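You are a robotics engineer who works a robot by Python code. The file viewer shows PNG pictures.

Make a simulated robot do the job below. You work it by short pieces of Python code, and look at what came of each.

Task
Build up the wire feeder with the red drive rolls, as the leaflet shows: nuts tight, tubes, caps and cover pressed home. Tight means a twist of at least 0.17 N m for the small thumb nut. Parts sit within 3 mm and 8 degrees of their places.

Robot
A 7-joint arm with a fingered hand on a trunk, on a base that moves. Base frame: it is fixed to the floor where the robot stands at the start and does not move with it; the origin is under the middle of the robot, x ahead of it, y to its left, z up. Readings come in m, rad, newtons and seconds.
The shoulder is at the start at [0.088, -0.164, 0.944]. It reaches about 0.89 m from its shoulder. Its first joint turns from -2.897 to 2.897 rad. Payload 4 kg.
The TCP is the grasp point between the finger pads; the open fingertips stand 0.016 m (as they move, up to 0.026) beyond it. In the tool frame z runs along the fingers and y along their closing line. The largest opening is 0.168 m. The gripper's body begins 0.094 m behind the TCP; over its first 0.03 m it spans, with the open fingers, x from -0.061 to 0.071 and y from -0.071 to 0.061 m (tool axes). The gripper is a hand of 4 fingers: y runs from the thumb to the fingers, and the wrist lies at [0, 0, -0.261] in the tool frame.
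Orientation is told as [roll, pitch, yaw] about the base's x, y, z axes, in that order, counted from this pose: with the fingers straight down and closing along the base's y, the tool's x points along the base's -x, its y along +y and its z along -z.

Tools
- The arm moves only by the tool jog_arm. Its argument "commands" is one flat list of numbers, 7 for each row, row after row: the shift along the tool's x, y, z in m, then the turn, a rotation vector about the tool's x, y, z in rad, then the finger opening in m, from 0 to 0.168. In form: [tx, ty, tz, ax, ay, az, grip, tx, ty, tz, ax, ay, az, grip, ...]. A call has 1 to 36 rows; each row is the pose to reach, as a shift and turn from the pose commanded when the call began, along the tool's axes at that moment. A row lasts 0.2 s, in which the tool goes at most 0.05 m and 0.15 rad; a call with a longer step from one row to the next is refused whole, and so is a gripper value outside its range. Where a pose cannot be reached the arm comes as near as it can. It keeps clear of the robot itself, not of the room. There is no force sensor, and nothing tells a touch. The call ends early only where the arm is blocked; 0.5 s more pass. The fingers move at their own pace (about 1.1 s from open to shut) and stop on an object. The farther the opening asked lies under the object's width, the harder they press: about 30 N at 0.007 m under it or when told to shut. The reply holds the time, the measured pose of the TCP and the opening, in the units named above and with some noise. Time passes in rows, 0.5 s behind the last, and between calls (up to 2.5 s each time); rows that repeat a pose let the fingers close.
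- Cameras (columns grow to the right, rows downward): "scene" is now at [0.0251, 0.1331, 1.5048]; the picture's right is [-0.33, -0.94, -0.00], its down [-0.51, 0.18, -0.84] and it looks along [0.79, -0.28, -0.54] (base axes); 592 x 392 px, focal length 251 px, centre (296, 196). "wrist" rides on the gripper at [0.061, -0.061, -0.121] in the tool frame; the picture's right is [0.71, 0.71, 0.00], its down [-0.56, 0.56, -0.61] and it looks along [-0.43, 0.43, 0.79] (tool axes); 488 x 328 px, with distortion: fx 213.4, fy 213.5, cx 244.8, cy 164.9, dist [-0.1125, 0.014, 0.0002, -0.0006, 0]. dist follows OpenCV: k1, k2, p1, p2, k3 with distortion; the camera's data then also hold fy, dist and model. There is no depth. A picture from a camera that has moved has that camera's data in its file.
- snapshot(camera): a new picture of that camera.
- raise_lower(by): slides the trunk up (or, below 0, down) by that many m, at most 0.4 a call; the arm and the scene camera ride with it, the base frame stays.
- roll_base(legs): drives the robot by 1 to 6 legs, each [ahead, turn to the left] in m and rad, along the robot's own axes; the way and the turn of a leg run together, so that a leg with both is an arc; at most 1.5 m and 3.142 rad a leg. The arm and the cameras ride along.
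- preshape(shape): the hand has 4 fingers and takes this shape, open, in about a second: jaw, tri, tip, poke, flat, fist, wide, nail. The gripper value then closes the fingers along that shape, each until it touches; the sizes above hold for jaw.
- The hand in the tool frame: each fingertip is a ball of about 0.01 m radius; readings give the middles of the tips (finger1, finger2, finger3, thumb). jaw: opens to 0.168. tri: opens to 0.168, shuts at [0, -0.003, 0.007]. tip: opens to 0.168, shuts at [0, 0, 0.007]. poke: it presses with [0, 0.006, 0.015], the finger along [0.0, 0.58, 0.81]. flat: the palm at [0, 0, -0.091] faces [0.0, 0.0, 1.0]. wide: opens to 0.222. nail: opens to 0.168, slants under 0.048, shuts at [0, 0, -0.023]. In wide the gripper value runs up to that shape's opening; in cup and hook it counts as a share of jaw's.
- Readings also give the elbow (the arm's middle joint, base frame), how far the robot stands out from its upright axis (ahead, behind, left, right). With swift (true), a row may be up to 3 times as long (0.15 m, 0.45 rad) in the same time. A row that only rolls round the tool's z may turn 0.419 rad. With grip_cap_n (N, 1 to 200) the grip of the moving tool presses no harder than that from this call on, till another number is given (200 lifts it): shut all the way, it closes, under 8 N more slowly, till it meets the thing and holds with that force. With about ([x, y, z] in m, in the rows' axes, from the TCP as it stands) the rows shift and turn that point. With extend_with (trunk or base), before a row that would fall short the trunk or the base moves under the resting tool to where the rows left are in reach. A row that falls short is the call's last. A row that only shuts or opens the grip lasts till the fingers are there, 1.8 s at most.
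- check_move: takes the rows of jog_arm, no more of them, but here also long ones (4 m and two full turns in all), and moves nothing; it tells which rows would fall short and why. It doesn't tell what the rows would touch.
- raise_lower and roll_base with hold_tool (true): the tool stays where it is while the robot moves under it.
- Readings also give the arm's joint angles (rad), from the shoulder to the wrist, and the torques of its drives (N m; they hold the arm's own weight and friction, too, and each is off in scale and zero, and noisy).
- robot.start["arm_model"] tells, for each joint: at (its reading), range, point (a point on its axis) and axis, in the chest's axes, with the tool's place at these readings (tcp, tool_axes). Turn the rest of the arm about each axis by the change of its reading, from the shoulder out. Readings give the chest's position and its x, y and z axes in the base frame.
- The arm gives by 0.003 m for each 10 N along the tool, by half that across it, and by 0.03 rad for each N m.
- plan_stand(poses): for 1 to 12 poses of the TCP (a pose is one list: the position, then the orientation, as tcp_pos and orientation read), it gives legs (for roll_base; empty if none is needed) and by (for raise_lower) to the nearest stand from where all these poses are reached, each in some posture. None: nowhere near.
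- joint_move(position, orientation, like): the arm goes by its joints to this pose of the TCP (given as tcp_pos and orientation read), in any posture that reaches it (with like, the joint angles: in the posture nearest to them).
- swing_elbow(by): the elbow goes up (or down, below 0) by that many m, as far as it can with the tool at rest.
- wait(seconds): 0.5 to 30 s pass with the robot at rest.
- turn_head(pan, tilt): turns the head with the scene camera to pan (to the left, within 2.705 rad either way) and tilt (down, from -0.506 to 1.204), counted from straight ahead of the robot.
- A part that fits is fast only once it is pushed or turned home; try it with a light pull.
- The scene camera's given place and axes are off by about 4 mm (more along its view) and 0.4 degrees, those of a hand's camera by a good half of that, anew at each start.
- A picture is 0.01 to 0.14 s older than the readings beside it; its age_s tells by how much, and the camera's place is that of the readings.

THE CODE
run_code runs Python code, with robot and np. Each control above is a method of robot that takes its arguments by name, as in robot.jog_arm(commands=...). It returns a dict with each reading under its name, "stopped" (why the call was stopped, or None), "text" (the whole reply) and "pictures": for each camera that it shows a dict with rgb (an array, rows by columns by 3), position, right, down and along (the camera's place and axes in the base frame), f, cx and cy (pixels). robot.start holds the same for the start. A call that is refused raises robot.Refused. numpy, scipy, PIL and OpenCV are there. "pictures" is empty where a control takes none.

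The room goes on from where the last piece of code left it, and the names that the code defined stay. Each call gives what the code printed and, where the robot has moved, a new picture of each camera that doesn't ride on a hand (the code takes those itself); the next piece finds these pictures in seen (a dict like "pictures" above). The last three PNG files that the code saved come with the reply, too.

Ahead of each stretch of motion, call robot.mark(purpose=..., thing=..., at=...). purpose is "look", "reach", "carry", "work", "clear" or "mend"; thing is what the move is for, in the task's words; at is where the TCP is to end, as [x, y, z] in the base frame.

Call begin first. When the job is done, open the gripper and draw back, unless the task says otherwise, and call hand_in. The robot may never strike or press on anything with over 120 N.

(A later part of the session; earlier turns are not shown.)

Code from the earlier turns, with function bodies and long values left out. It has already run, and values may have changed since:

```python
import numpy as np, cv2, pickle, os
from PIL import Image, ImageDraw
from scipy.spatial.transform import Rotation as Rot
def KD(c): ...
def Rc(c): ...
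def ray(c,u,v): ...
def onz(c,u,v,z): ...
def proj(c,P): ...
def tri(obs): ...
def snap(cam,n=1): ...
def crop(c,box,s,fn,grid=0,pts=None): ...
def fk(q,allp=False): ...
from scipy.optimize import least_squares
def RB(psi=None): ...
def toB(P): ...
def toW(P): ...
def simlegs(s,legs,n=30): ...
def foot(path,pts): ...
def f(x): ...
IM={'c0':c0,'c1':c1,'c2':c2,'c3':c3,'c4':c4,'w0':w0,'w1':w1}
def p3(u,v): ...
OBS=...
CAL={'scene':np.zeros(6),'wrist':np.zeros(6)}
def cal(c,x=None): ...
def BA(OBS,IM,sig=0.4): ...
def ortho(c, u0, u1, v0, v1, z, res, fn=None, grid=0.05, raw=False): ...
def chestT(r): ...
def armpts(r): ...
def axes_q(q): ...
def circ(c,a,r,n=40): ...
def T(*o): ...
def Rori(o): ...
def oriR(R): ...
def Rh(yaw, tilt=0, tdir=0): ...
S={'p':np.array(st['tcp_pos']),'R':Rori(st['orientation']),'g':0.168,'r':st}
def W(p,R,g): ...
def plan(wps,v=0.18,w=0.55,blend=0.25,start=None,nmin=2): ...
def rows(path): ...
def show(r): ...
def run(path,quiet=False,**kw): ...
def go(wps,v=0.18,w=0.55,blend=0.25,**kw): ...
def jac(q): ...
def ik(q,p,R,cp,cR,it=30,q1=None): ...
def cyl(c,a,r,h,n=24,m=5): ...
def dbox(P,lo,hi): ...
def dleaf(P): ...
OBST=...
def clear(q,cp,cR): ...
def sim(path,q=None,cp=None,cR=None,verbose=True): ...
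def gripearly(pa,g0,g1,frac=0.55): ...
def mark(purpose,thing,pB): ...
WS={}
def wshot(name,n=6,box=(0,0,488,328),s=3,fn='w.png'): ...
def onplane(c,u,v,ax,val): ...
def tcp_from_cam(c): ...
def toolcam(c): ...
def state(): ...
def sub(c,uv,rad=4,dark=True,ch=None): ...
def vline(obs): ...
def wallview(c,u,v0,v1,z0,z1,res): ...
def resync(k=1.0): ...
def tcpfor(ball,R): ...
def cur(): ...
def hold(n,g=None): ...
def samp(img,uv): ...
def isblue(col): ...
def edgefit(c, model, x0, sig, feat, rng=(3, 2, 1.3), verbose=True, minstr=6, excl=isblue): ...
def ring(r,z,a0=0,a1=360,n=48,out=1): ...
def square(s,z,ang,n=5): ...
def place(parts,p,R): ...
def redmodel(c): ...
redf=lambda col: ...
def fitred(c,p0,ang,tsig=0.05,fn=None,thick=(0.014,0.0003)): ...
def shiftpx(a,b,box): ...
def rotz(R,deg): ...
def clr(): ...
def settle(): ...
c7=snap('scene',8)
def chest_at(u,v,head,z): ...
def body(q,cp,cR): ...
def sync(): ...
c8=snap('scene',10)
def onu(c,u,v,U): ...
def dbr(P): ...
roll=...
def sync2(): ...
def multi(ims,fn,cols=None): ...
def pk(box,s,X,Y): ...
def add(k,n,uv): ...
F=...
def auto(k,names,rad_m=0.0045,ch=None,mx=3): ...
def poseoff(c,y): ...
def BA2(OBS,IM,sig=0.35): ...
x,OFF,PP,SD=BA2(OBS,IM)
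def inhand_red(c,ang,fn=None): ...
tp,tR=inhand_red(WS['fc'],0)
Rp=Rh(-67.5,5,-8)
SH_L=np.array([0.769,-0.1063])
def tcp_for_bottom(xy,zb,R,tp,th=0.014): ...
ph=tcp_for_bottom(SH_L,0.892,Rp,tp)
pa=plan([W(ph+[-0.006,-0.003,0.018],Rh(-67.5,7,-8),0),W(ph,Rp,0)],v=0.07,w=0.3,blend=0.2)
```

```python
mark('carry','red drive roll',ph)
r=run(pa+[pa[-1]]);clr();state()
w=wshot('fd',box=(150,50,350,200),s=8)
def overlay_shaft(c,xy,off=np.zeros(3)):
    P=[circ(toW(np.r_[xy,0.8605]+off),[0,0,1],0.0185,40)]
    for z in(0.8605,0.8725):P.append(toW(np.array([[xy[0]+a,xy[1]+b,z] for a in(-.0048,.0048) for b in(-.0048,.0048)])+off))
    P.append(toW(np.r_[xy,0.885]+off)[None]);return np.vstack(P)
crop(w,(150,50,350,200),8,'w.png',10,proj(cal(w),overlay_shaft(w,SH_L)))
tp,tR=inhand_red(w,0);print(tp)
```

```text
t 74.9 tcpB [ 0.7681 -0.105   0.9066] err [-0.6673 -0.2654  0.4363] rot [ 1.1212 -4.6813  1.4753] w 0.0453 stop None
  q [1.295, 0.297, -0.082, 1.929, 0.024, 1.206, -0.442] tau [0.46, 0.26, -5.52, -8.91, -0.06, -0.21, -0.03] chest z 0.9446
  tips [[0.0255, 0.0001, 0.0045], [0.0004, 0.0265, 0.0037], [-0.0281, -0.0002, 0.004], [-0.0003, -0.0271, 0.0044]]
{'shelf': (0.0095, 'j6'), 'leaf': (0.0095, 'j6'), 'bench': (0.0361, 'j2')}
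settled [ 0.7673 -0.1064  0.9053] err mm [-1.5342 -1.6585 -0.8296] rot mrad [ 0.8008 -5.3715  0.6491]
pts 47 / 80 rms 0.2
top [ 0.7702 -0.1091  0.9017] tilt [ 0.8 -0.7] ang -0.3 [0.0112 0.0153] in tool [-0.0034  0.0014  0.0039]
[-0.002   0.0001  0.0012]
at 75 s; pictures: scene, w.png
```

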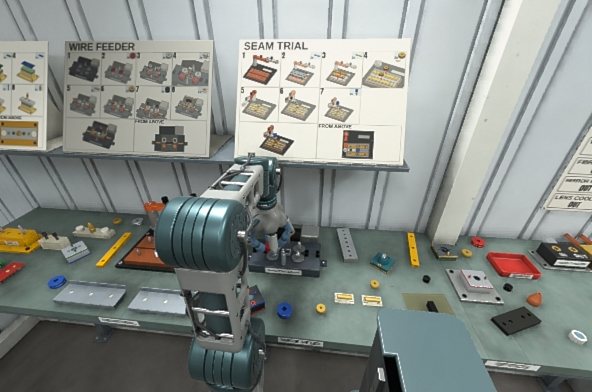

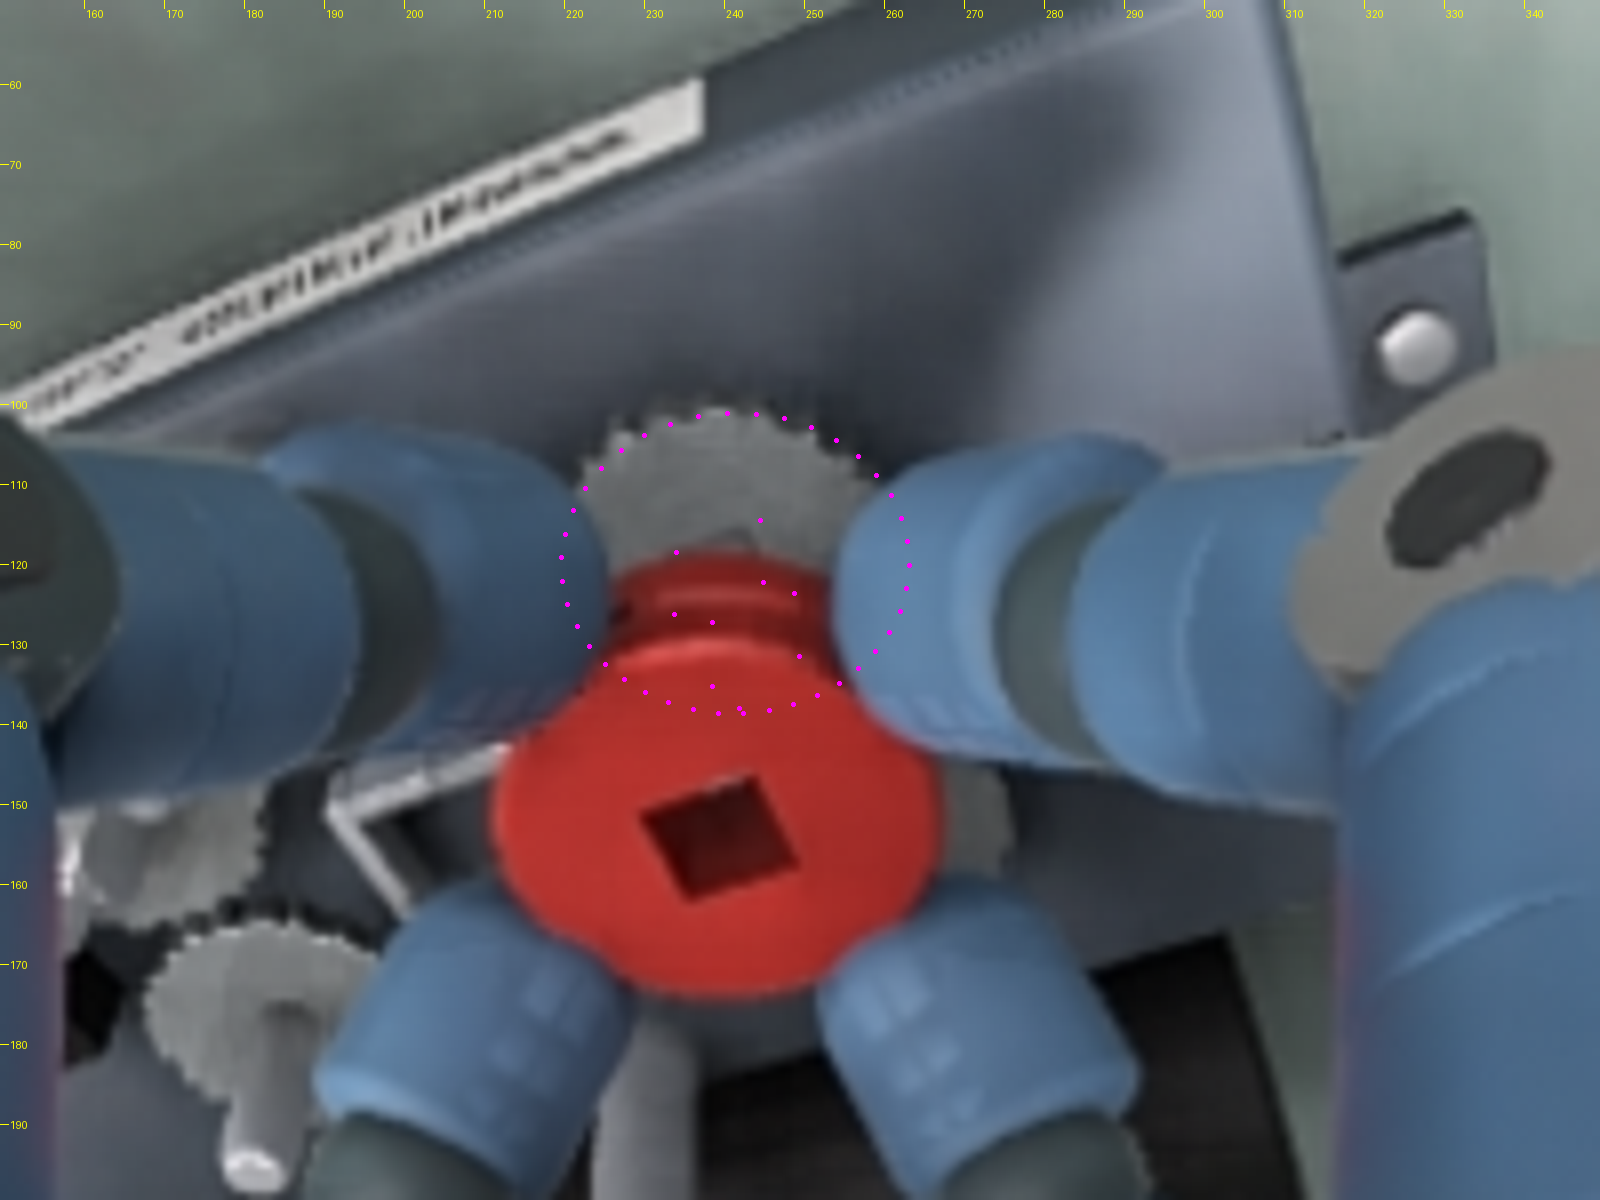

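```python
p1=cur()+[0.0008,0.0002,0]
pa=plan([W(p1+[0,0,-0.003],Rp,0),W(p1+[0,0,-0.0205],Rp,0)],v=0.03,blend=0.15)
mark('carry','red drive roll',p1+[0,0,-0.028])
r=run(pa+[pa[-1]]);clr();state()
w=wshot('fe',fn=None)
crop(w,(170,70,330,200),10,'w.png',10,proj(cal(w),overlay_shaft(w,SH_L)))
tp2,tR2=inhand_red(w,0);print(tp2, shiftpx(WS['fd'],w,(224,140,254,166)))
```

```text
t 76.4 tcpB [ 0.7701 -0.1044  0.8858] err [0.5285 0.1957 0.1363] rot [-0.5674 -3.216   0.3875] w 0.0452 stop None
  q [1.29, 0.302, -0.059, 1.976, 0.021, 1.134, -0.438] tau [-1.74, -0.68, -5.48, -8.67, -0.33, -0.38, 0.0] chest z 0.9446
  tips [[0.0255, 0.0001, 0.0045], [0.0002, 0.0251, 0.0037], [-0.0281, -0.0002, 0.004], [-0.0003, -0.0271, 0.0044]]
{'shelf': (0.0087, 'j6'), 'leaf': (0.0085, 'j6'), 'bench': (0.0363, 'j2')}
settled [ 0.77   -0.1049  0.8839] err mm [ 0.4035 -0.2795 -1.7343] rot mrad [-0.0245 -3.8915 -0.2658]
pts 48 / 80 rms 0.28
top [ 0.773  -0.1076  0.8801] tilt [ 1.3 -0.8] ang -0.1 [0.0112 0.0156] in tool [-0.0035  0.0014  0.0041]
[-0.0021  0.0001  0.0013] [1.5286 2.8028]
at 76 s; pictures: scene, w.png
```

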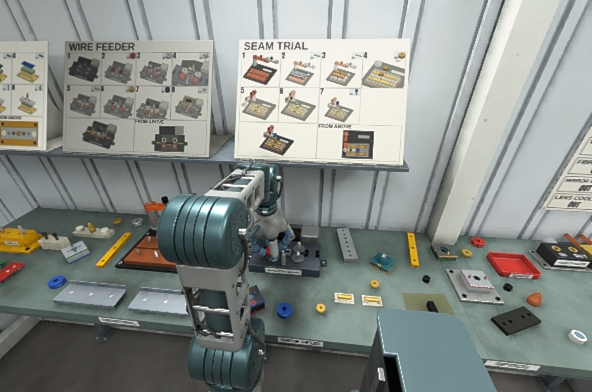

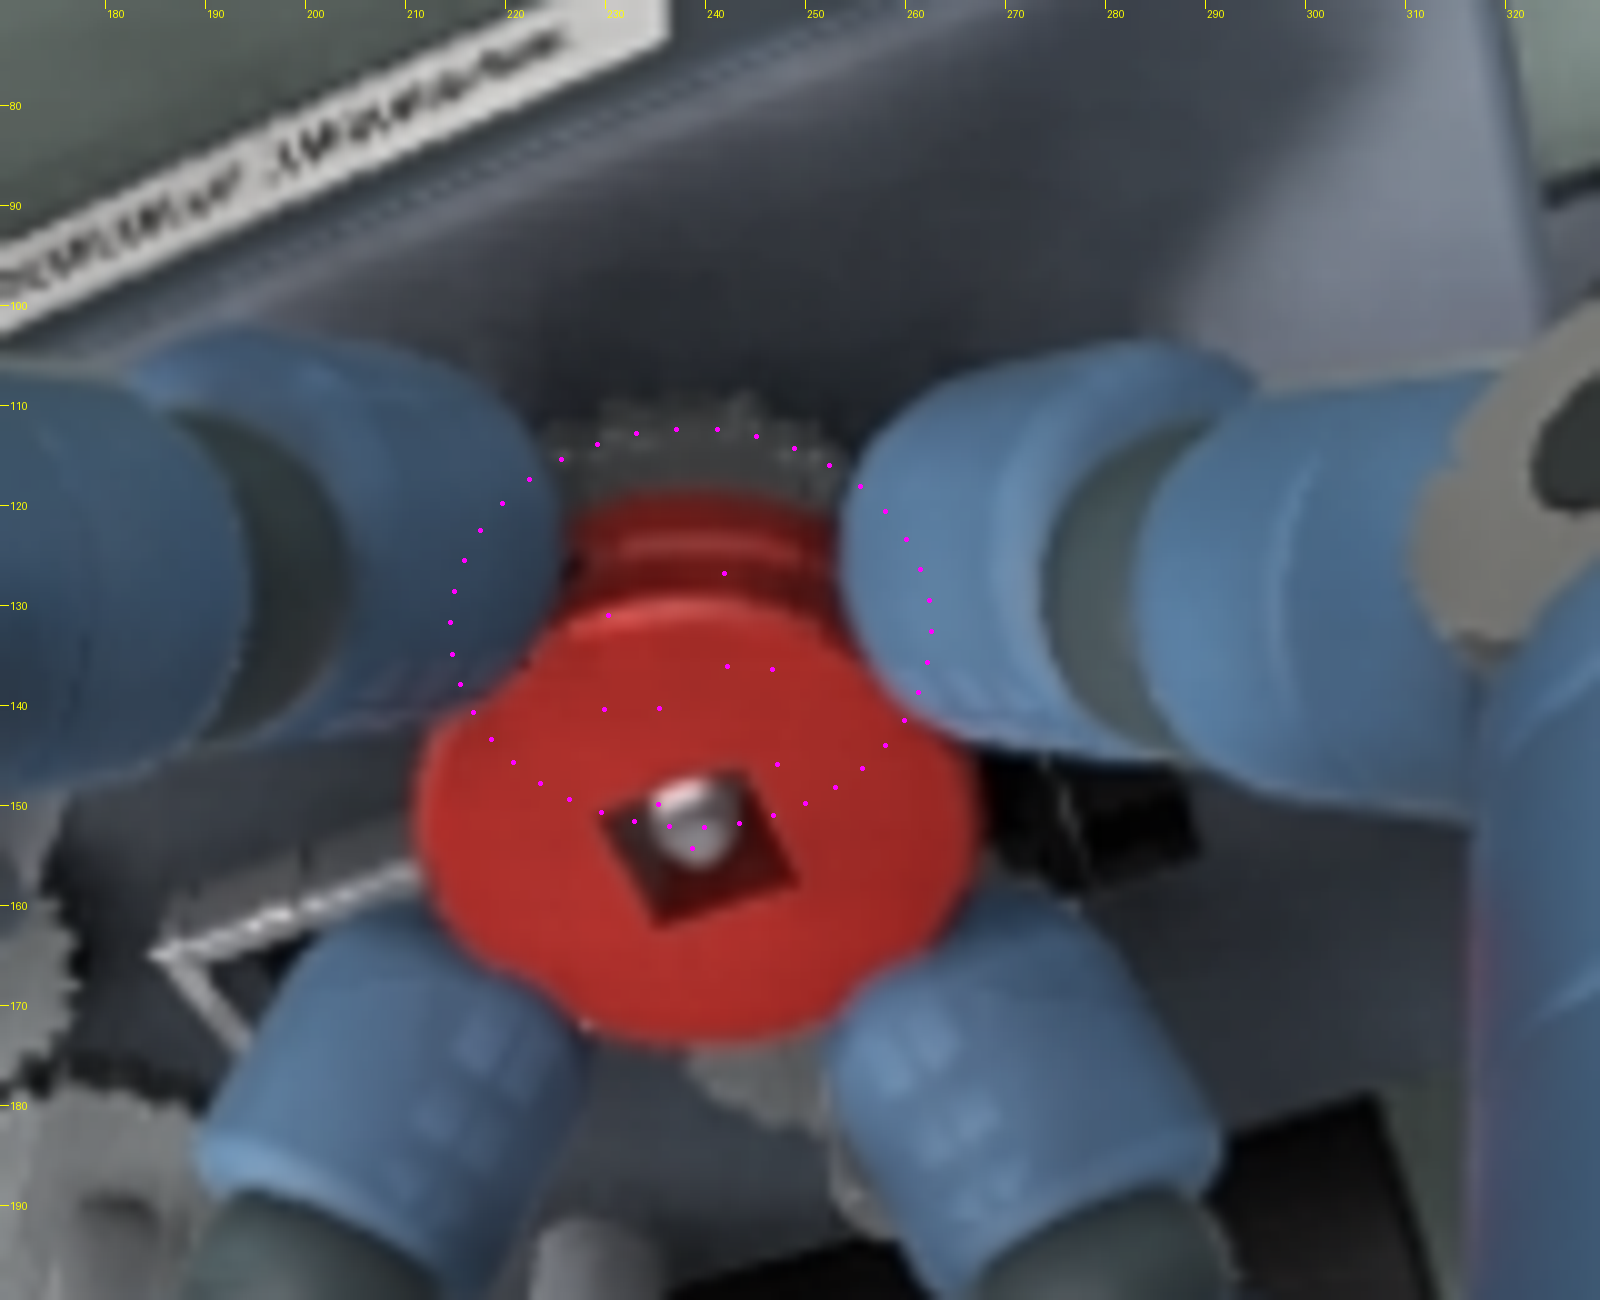

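```python
p1=cur()
r=run(plan([W(p1+[-0.0002,-0.0002,-0.005],Rp,0)],v=0.015,blend=0.1)+[W(p1+[-0.0002,-0.0002,-0.005],Rp,0)]);state()
w=wshot('ff',fn=None)
crop(w,(170,70,330,200),10,'w.png',10,proj(cal(w),overlay_shaft(w,SH_L)))
tp2,tR2=inhand_red(w,0);print(tp2)
```

```text
t 77.4 tcpB [ 0.7688 -0.1047  0.8802] err [-0.6229  0.0583 -0.4637] rot [ 3.3536 -4.8397  2.5141] w 0.0452 stop None
  q [1.288, 0.305, -0.059, 1.993, 0.021, 1.115, -0.44] tau [-0.47, -0.21, -5.12, -8.29, -0.28, 0.21, 0.02] chest z 0.9445
  tips [[0.0255, 0.0001, 0.0045], [0.0002, 0.0251, 0.0037], [-0.0281, -0.0002, 0.004], [-0.0003, -0.0271, 0.0044]]
settled [ 0.7697 -0.1048  0.88  ] err mm [ 0.2993  0.022  -0.6767] rot mrad [-0.075  -4.5141  0.387 ]
pts 48 / 80 rms 0.22
top [ 0.7723 -0.1074  0.8767] tilt [ 1.9 -1.3] ang 0.5 [0.0113 0.015 ] in tool [-0.0033  0.0011  0.0036]
[-0.0018 -0.0002  0.0008]
at 77 s; pictures: scene, w.png
```

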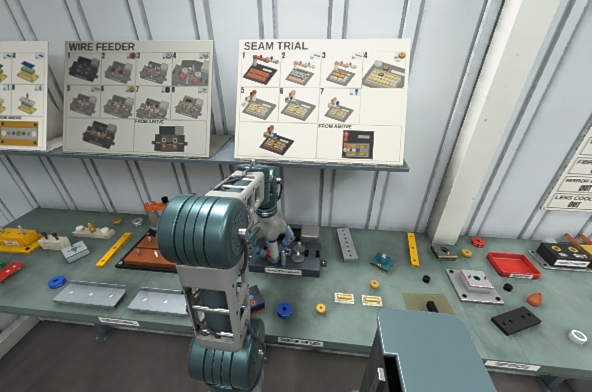

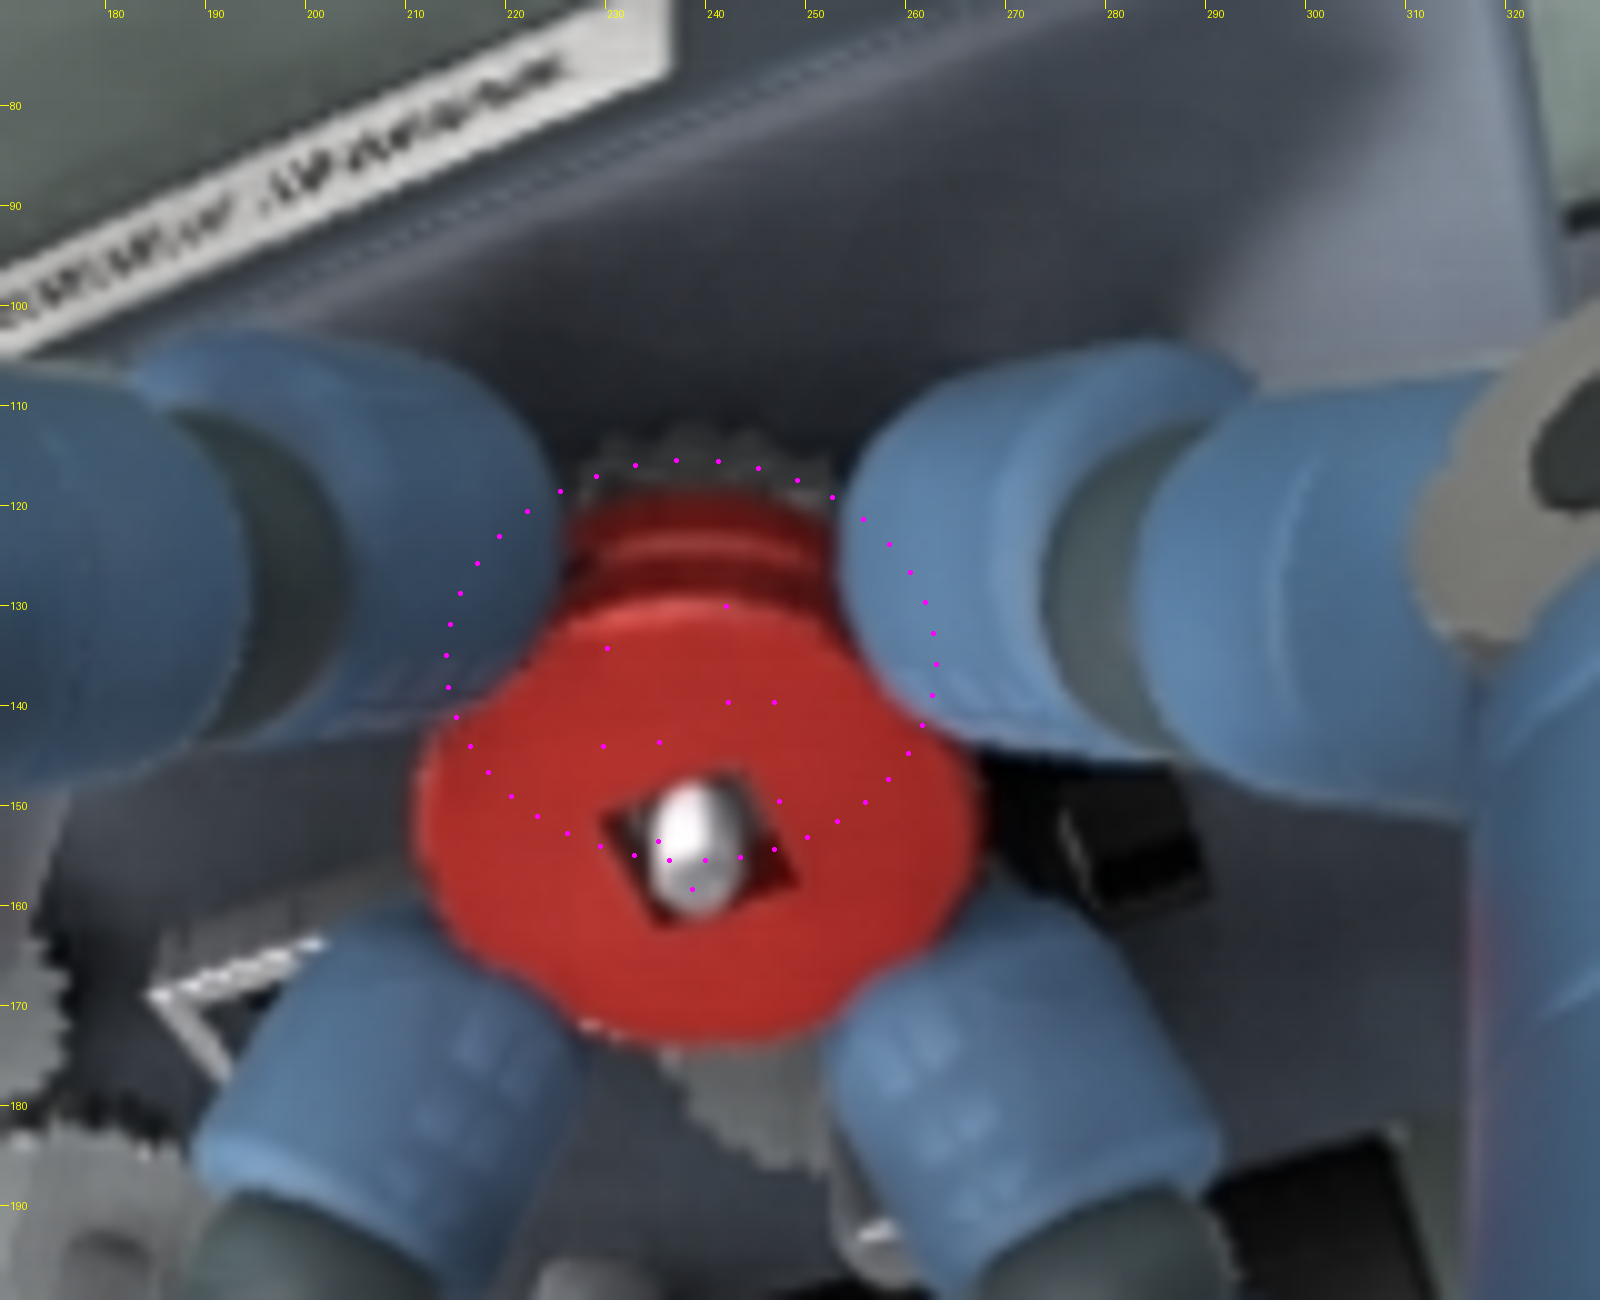

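```python
p1=cur()+[-0.0003,-0.0002,-0.004]
r=run([W(p1+[0,0,0.002],Rp,0),W(p1,Rp,0),W(p1,Rp,0)])
mark('clear','red drive roll',p1+[-0.015,0,0.06])
r=run([W(p1,Rp,0.05)]+plan([W(p1+[-0.001,0,0.02],Rp,0.052),W(p1+[-0.015,-0.004,0.062],Rh(-62,8,-4),0.06)],v=0.08,start=W(p1,Rp,0.05)));clr()
settle();state()
w=wshot('fg',box=(130,30,370,210),s=7)
```

```text
t 78.1 tcpB [ 0.7695 -0.1046  0.8778] err [0.3963 0.3713 1.1363] rot [ 1.3409 -7.8329  1.613 ] w 0.0453 stop None
  q [1.29, 0.305, -0.056, 2.004, 0.017, 1.101, -0.44] tau [-0.25, 0.15, -4.68, -7.27, 0.04, 0.87, -0.02] chest z 0.9446
  tips [[0.0255, 0.0001, 0.0045], [0.0001, 0.026, 0.0036], [-0.0281, -0.0002, 0.004], [-0.0003, -0.0271, 0.0044]]
t 80.5 tcpB [ 0.7548 -0.1091  0.9401] err [ 0.7436 -0.0715  1.4363] rot [ 0.8593  2.2791 -5.1288] w 0.0584 stop None
  q [1.306, 0.305, -0.192, 1.93, 0.009, 1.267, -0.536] tau [-0.19, -0.14, -4.25, -9.21, 0.11, -0.07, 0.01] chest z 0.9446
  tips [[0.0395, 0.0008, 0.0076], [0.0002, 0.0393, 0.0075], [-0.0393, 0.0004, 0.0071], [-0.0002, -0.0385, 0.0068]]
{'shelf': (0.03, 'neck'), 'leaf': (0.0273, 'neck'), 'bench': (0.0356, 'j2')}
settled [ 0.7549 -0.1095  0.9376] err mm [ 0.8326 -0.5073 -1.0755] rot mrad [ 2.4403  1.3252 -5.8169]
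at 81 s; pictures: scene, w.png
```

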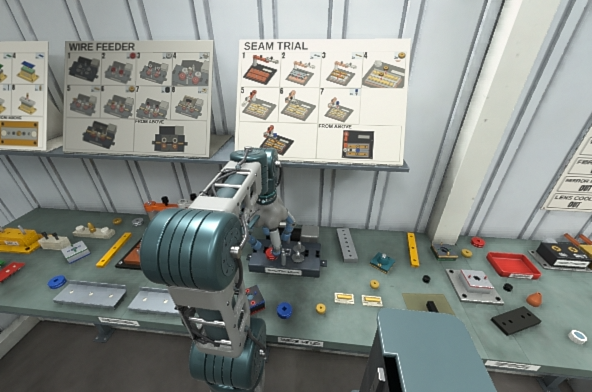

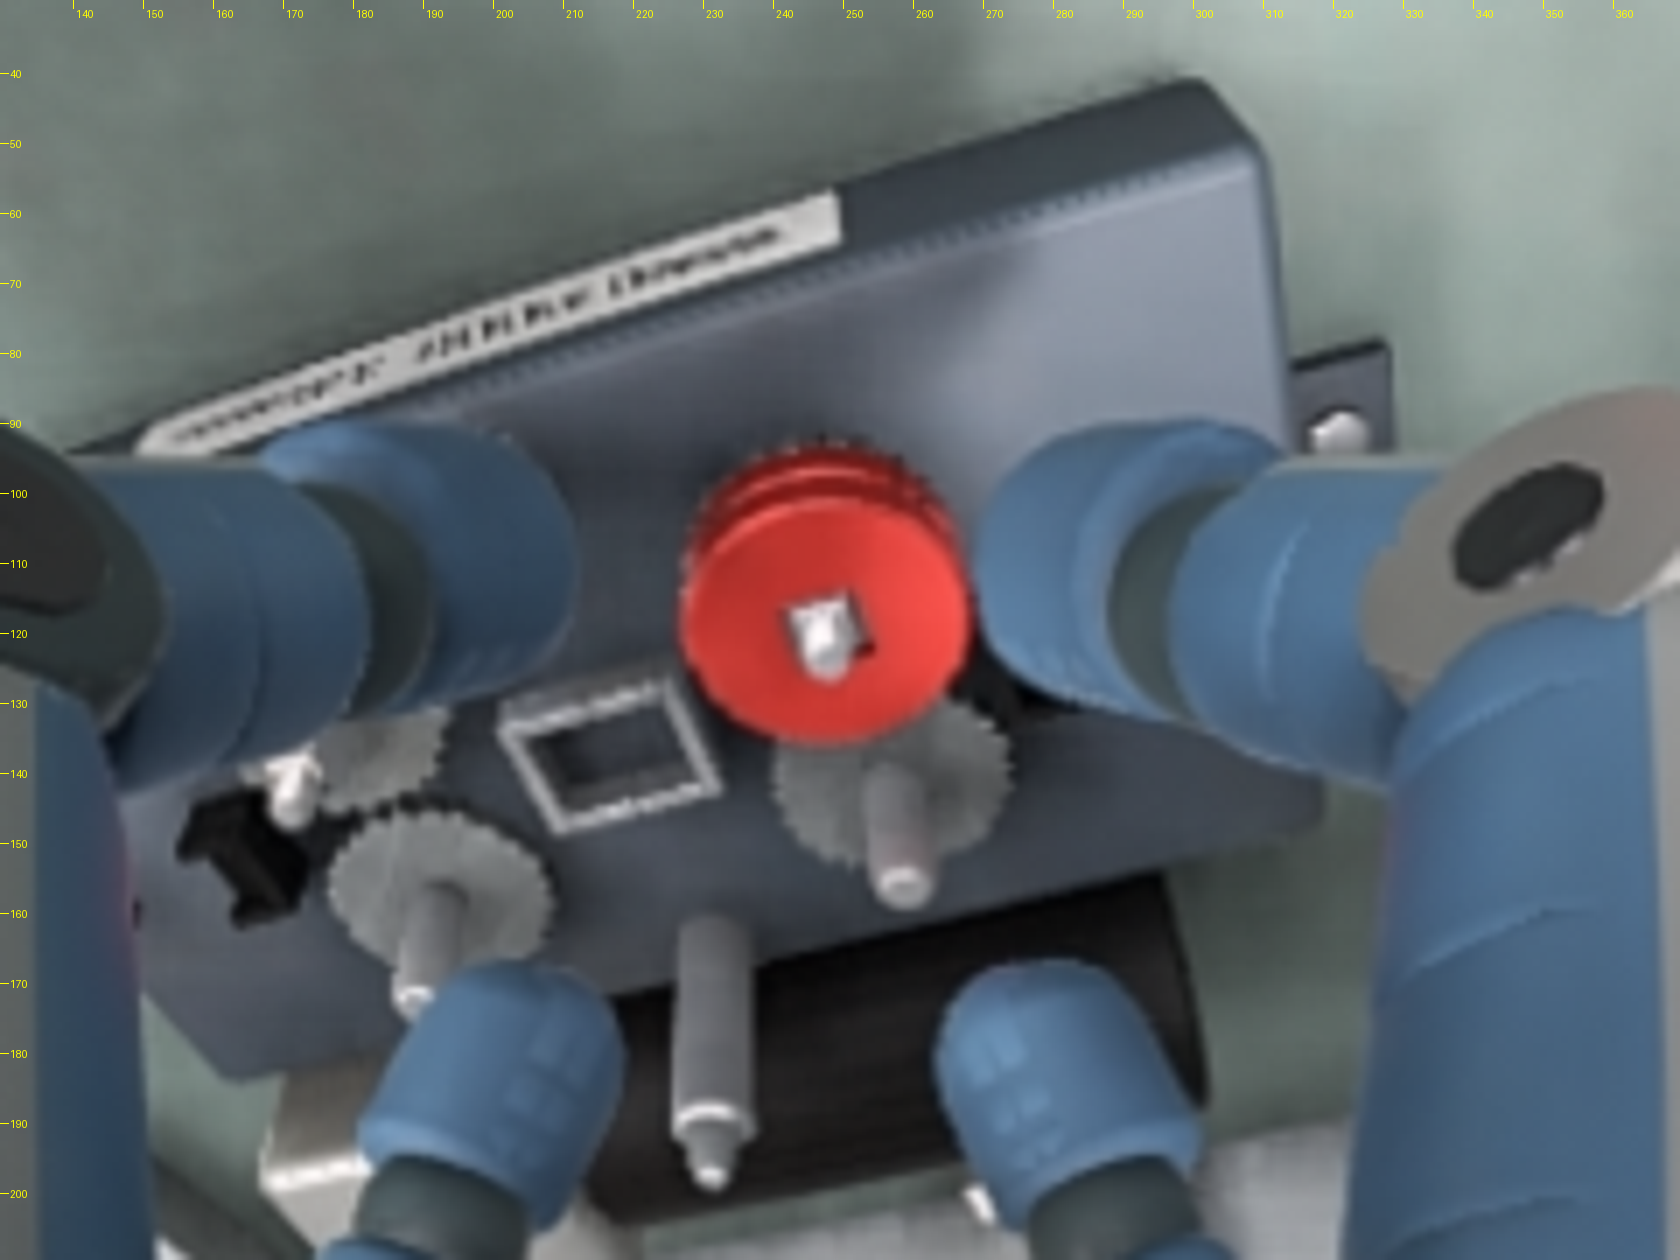

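```python
c9=snap('scene',8)
uv=sub(c9,(478,241.5),2,ch=0);print(uv)
T((c9,*uv),(c8,*sub(c8,(394,209.3),2,ch=0)),(WS['fa'],42,233.7))
pre=np.array([0.895,-0.805,0.905])
mark('reach','red drive roll',pre)
roll([[-0.49,0.0]]);clr()
pa=plan([W([0.80,-0.76,0.935],Rh(-52,9,0),0.06),W(pre,Rh(-45,9,0),0.06)],v=0.18,blend=0.3);sim(pa)
r=run(pa+[pa[-1]]);clr();state()
w=wshot('r2e')
ortho(w,0.86,1.0,-0.87,-0.72,0.834,0.00014,'a.png',0.01);
```

```text
(np.float64(478.1824644549763), np.float64(240.41232227488152))
[ 0.9382 -0.8029  0.8364] [[-0.2, 0.1], [0.1, 0.1], [-0.1, 0.2]]
t 84.0 tcpB [ 0.7507 -0.6009  0.9382] err [ 1.312   0.323  -0.3441] rot [ 2.442  -0.4059 -5.6498] w 0.0584 stop None
  q [1.306, 0.305, -0.192, 1.929, 0.007, 1.267, -0.534] tau [-0.36, -0.06, -4.05, -8.96, 0.14, -0.19, -0.06] chest z 0.9445
  tips [[0.0395, 0.0008, 0.0076], [0.0002, 0.0393, 0.0075], [-0.0393, 0.0004, 0.0071], [-0.0002, -0.0385, 0.0068]]
chestB [ 0.2797 -0.6857  0.9445] 89.23
{'bench': (0.0402, 'j2')}
n 11 q [ 1.7112  0.2437  0.4689  1.2265 -0.2248  1.2947 -0.962 ] e 0.0 {'wall': (0.0367, 'knuckle', 10), 'column': (0.0018, 'knuckle', 8), 'bench': (0.035, 'j2', 4)}
t 86.5 tcpB [ 0.8978 -0.8073  0.9046] err [ 2.7864 -2.2533 -0.4   ] rot [ 3.0939  3.7626 -9.9653] w 0.0583 stop None
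  q [1.7, 0.264, 0.487, 1.201, -0.232, 1.307, -0.953] tau [-0.93, 0.27, -9.88, -8.56, 0.08, -0.28, -0.07] chest z 0.9445
  tips [[0.0395, 0.0008, 0.0076], [0.0002, 0.0393, 0.0075], [-0.0393, 0.0004, 0.0071], [-0.0002, -0.0385, 0.0068]]
{'wall': (0.0345, 'knuckle'), 'column': (0.011, 'knuckle'), 'bench': (0.0366, 'j2')}
settled [ 0.8972 -0.8062  0.9036] err mm [ 2.1828 -1.1542 -1.3996] rot mrad [ 2.4495  5.5778 -7.9311]
at 87 s; pictures: scene, w.png, a.png
```

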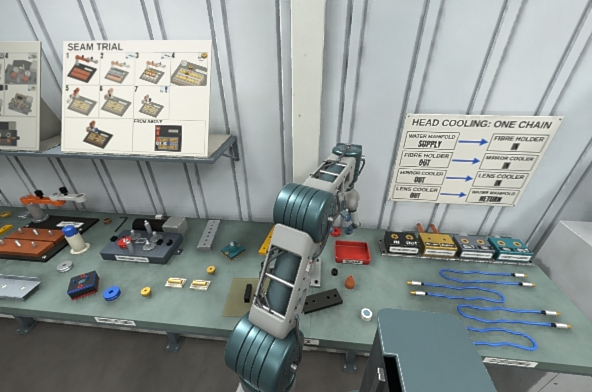

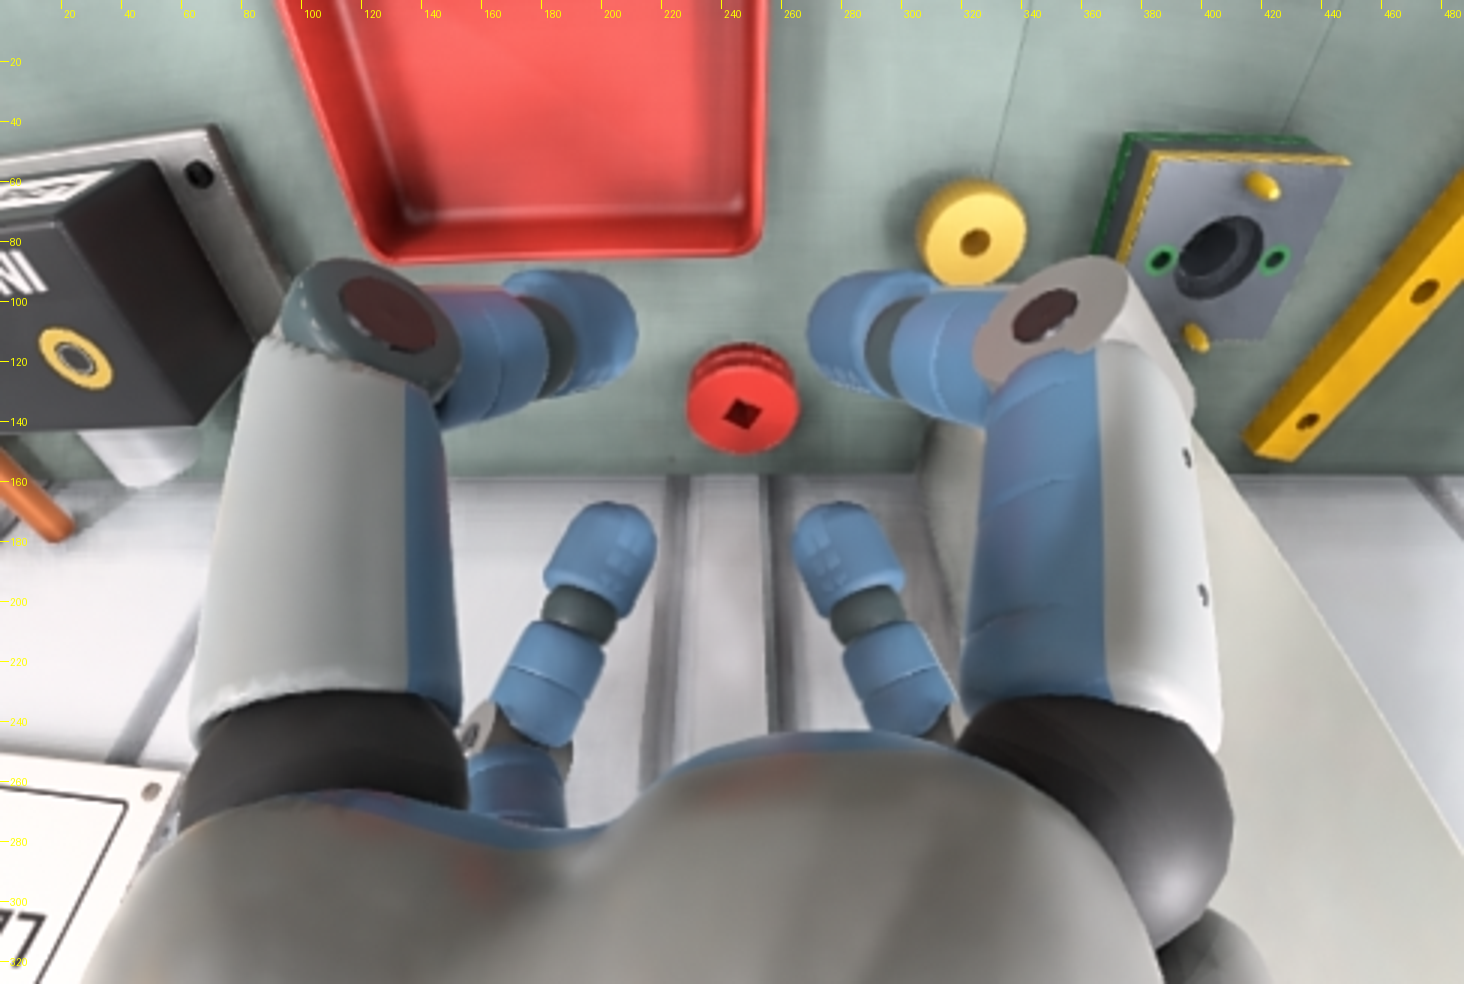

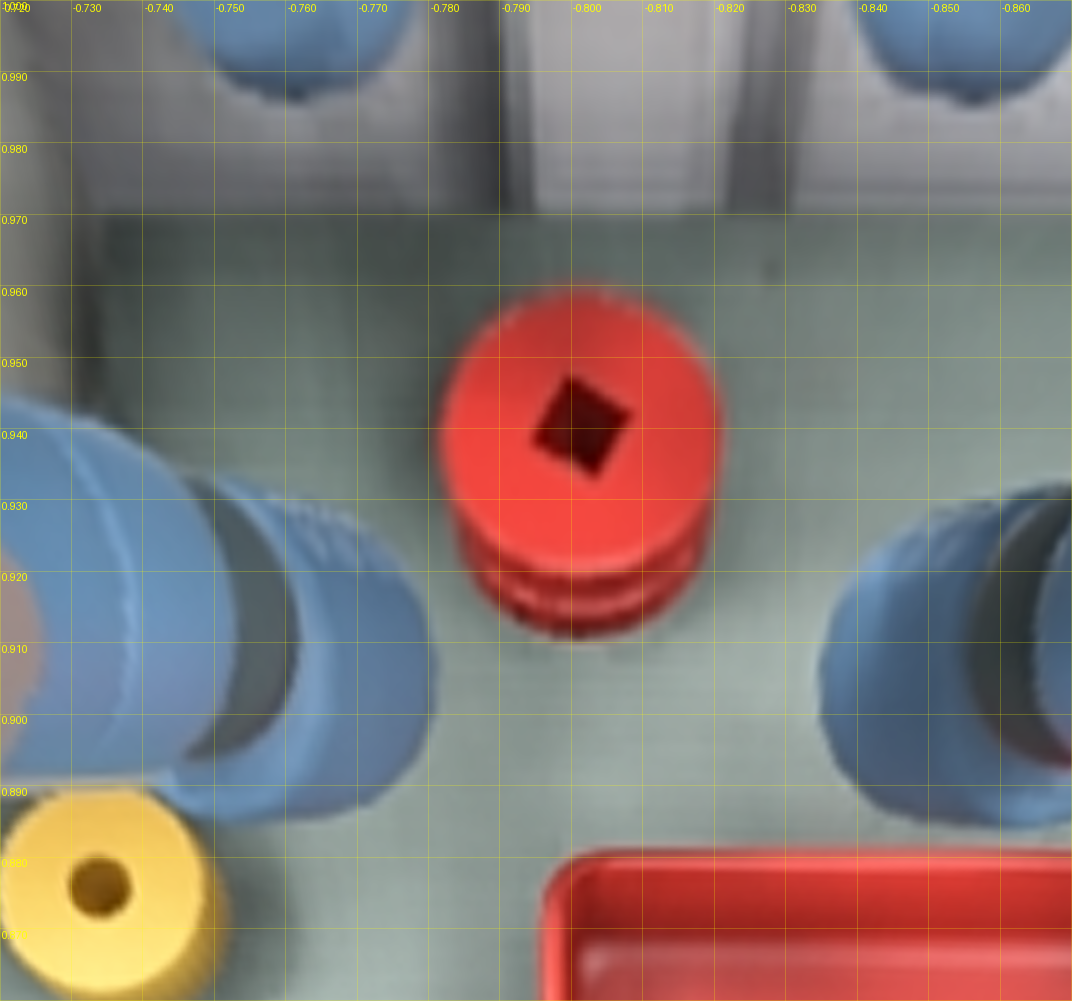

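```python
def sim(path,q=None,cp=None,cR=None,verbose=True,guard=None):
    if cp is None: cp,cR=chestT(S['r'])
    q=np.array(S['r']['joint angles'] if q is None else q);worst={};em=0
    for i,(p,R,g) in enumerate(path):
        q,e=ik(q,p,R,cp,cR);em=max(em,e)
        for o,(d,k) in clear(q,cp,cR).items():
            if o not in worst or d<worst[o][0]:worst[o]=(round(d,4),k,i)
    if verbose: print('n',len(path),'q',q.round(2),'e',round(em,4),{o:x for o,x in worst.items() if x[0]<0.03})
    if guard is not None and (min(x[0] for x in worst.values())<guard or em>0.003): raise RuntimeError('too tight')
    return q
OBST['column']=lambda P:dbox(P,[0.92,-0.732,0],[1.1,-0.64,3])
sync2()
Ra=Rh(-46,8,0);pg=np.array([0.9275,-0.8025,0.8425])
pa=plan([W(pg+[-0.002,0,0.02],Ra,0.058),W(pg,Ra,0.058)],v=0.07,blend=0.2)
pa+=[W(pg,Ra,0.058),W(pg,Ra,0.038),W(pg,Ra,0.038)]
pa+=plan([W([0.917,-0.8045,0.8420],Rh(-39,7,0),0.038)],v=0.02,w=0.2,blend=0.12,start=pa[-1])
sim(pa,guard=0.0015)
mark('mend','red drive roll',[0.917,-0.8045,0.842])
r=run(pa+[pa[-1]],grip_cap_n=6);clr();state()
w=wshot('r2f',box=(150,70,340,230),s=6)
fitred(w,[0.925,-0.803,0.832],-24,0.001,thick=(0.014,0.001));
```

```text
n 16 q [ 1.68  0.24  0.62  1.2  -0.12  1.2  -1.14] e 0.0 {'wall': (0.0024, 'knuckle', 7), 'column': (0.0057, 'knuckle', 15)}
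t 91.2 tcpB [ 0.9149 -0.8032  0.8427] err [-2.0919  1.2848  0.7   ] rot [-2.1358 -8.7605  5.2238] w 0.0411 stop None
  q [1.672, 0.255, 0.6, 1.23, -0.126, 1.185, -1.143] tau [-0.17, 0.37, -9.49, -7.0, 0.18, 0.35, -0.04] chest z 0.9445
  tips [[0.0245, -0.0007, 0.0052], [0.0003, 0.0267, 0.0062], [-0.0275, -0.0007, 0.0055], [0.0001, -0.0266, 0.0039]]
{'wall': (0.0106, 'knuckle'), 'column': (0.0039, 'knuckle'), 'bench': (0.0363, 'j2')}
settled [ 0.9152 -0.8028  0.8421] err mm [-1.8335  1.713   0.068 ] rot mrad [-0.1013 -9.9803  3.399 ]
pts 56 / 80 rms 0.27
top [ 0.9239 -0.8029  0.8302] tilt [-0.  0.] ang -19.4 [0.0111 0.0158] in tool [-0.0056  0.0044  0.0129]
at 91 s; pictures: scene, w.png
```

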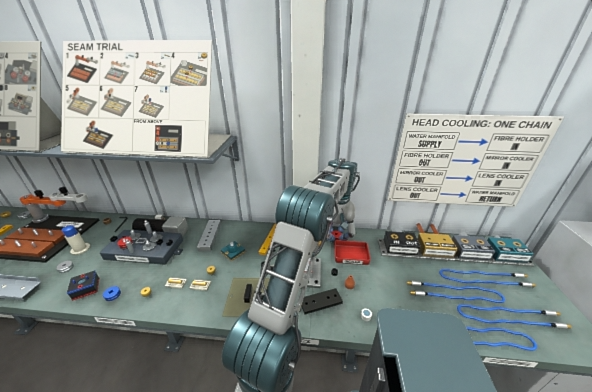

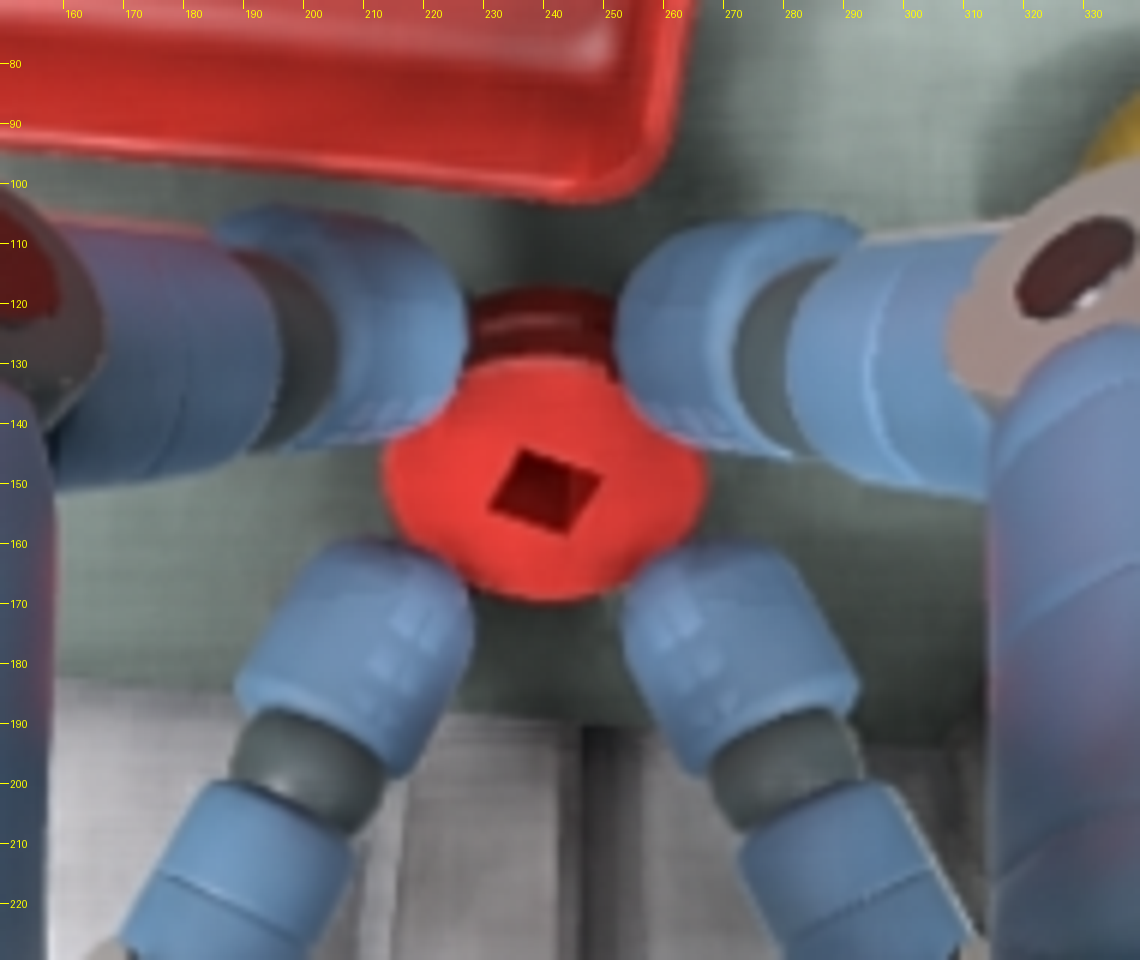

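```python
Rg=Rh(-45.5,3,-8);pg=np.array([0.9215,-0.8038,0.8365])
pa=[(S['p'],S['R'],0.05)]
pa+=plan([W(pg+[0,0,0.0065],Rh(-44,4.5,-5),0.051),W(pg+[0,0,0.004],Rg,0.051),W(pg,Rg,0.051)],v=0.025,w=0.2,blend=0.12,start=pa[-1])
sim(pa,guard=0.001)
mark('reach','red drive roll',pg)
r=run(pa+[pa[-1]]);clr();state()
w=wshot('r2g',box=(150,70,340,230),s=6)
fitred(w,[0.922,-0.803,0.832],-19,0.001,thick=(0.014,0.001));
```

```text
n 7 q [ 1.68  0.21  0.72  1.04 -0.04  1.32 -1.07] e 0.0 {'wall': (0.0044, 'knuckle', 6), 'column': (0.0057, 'knuckle', 0)}
t 93.7 tcpB [ 0.9206 -0.8021  0.8392] err [-0.9131  1.6992  2.7   ] rot [-2.3856 -1.0917  0.2491] w 0.0516 stop None
  q [1.674, 0.218, 0.707, 1.065, -0.042, 1.316, -1.07] tau [0.17, -0.3, -9.58, -7.93, -0.08, -0.32, 0.02] chest z 0.9445
  tips [[0.0341, 0.0002, 0.0057], [0.0001, 0.0347, 0.0075], [-0.0352, 0.0003, 0.0074], [-0.0003, -0.0335, 0.0056]]
{'wall': (0.0073, 'knuckle'), 'column': (0.0088, 'knuckle'), 'bench': (0.0364, 'j2')}
settled [ 0.9195 -0.8023  0.8377] err mm [-1.9874  1.5259  1.1577] rot mrad [-1.0264 -2.7263  0.7638]
pts 78 / 80 rms 0.25
top [ 0.923  -0.8035  0.8309] tilt [-0.  0.] ang -18.7 [0.0111 0.0154] in tool [-0.003   0.0014  0.0069]
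at 94 s; pictures: scene, w.png
```

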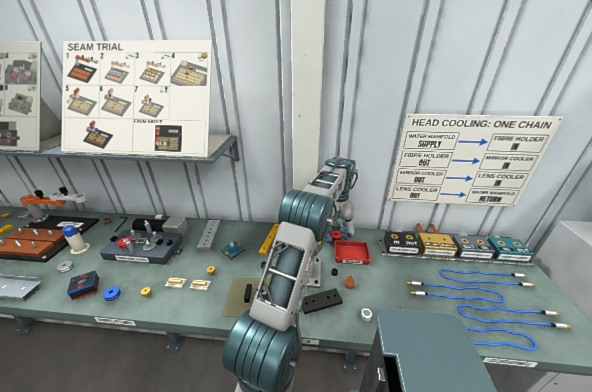

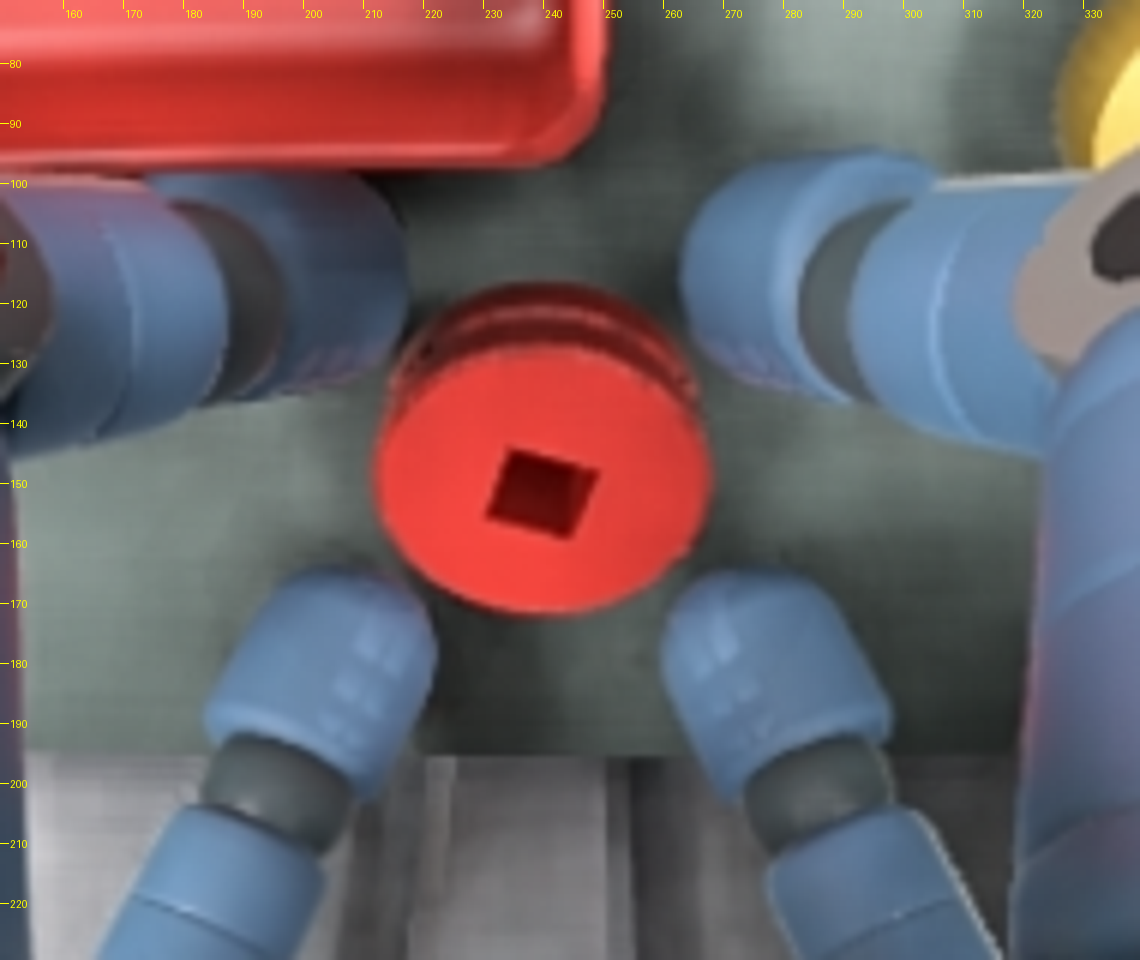

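```python
p1=cur()+[0,0,-0.0005]
r=run([W(p1,Rg,0.046),W(p1,Rg,0.0),W(p1,Rg,0.0),W(p1,Rg,0.0)],grip_cap_n=15)
mark('carry','red drive roll',p1+[-0.008,0,0.035])
r=go([W(p1+[0,0,0.01],Rg,0),W(p1+[-0.008,-0.002,0.035],Rh(-44,6,-5),0)],v=0.05,blend=0.15)
settle();state()
w=wshot('r2h',box=(180,95,300,195),s=8)
tp,tR=inhand_red(w,-18);print(tp)
```

```text
t 95.4 tcpB [ 0.9191 -0.8029  0.8374] err [-2.4248  0.8778  1.4   ] rot [-0.2827 -3.2308  2.3773] w 0.0433 stop None
  q [1.67, 0.22, 0.703, 1.075, -0.037, 1.306, -1.075] tau [-0.09, -0.14, -10.94, -8.32, -0.04, -0.12, -0.04] chest z 0.9445
  tips [[0.026, 0.0003, 0.0039], [0.0, 0.0247, 0.0048], [-0.0263, -0.0003, 0.0044], [0.0003, -0.0272, 0.0046]]
t 97.0 tcpB [ 0.9098 -0.8053  0.8723] err [-3.6858  0.4915  1.3   ] rot [ 0.9513 -3.2498  5.3752] w 0.0433 stop None
  q [1.674, 0.25, 0.597, 1.131, -0.117, 1.309, -1.059] tau [0.24, -0.35, -10.54, -9.57, -0.08, -0.07, 0.02] chest z 0.9445
  tips [[0.026, 0.0003, 0.0039], [0.0, 0.0247, 0.0048], [-0.0263, -0.0003, 0.0044], [0.0003, -0.0272, 0.0046]]
settled [ 0.9111 -0.8056  0.8719] err mm [-2.4061  0.1793  0.8638] rot mrad [ 1.0747 -0.0472  7.862 ]
pts 48 / 80 rms 0.17
top [ 0.9139 -0.8066  0.8684] tilt [ 0.2 -1.1] ang -15.2 [0.0111 0.0147] in tool [-0.0024  0.0009  0.0038]
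[-0.001  -0.0004  0.001 ]
at 98 s; pictures: scene, w.png
```

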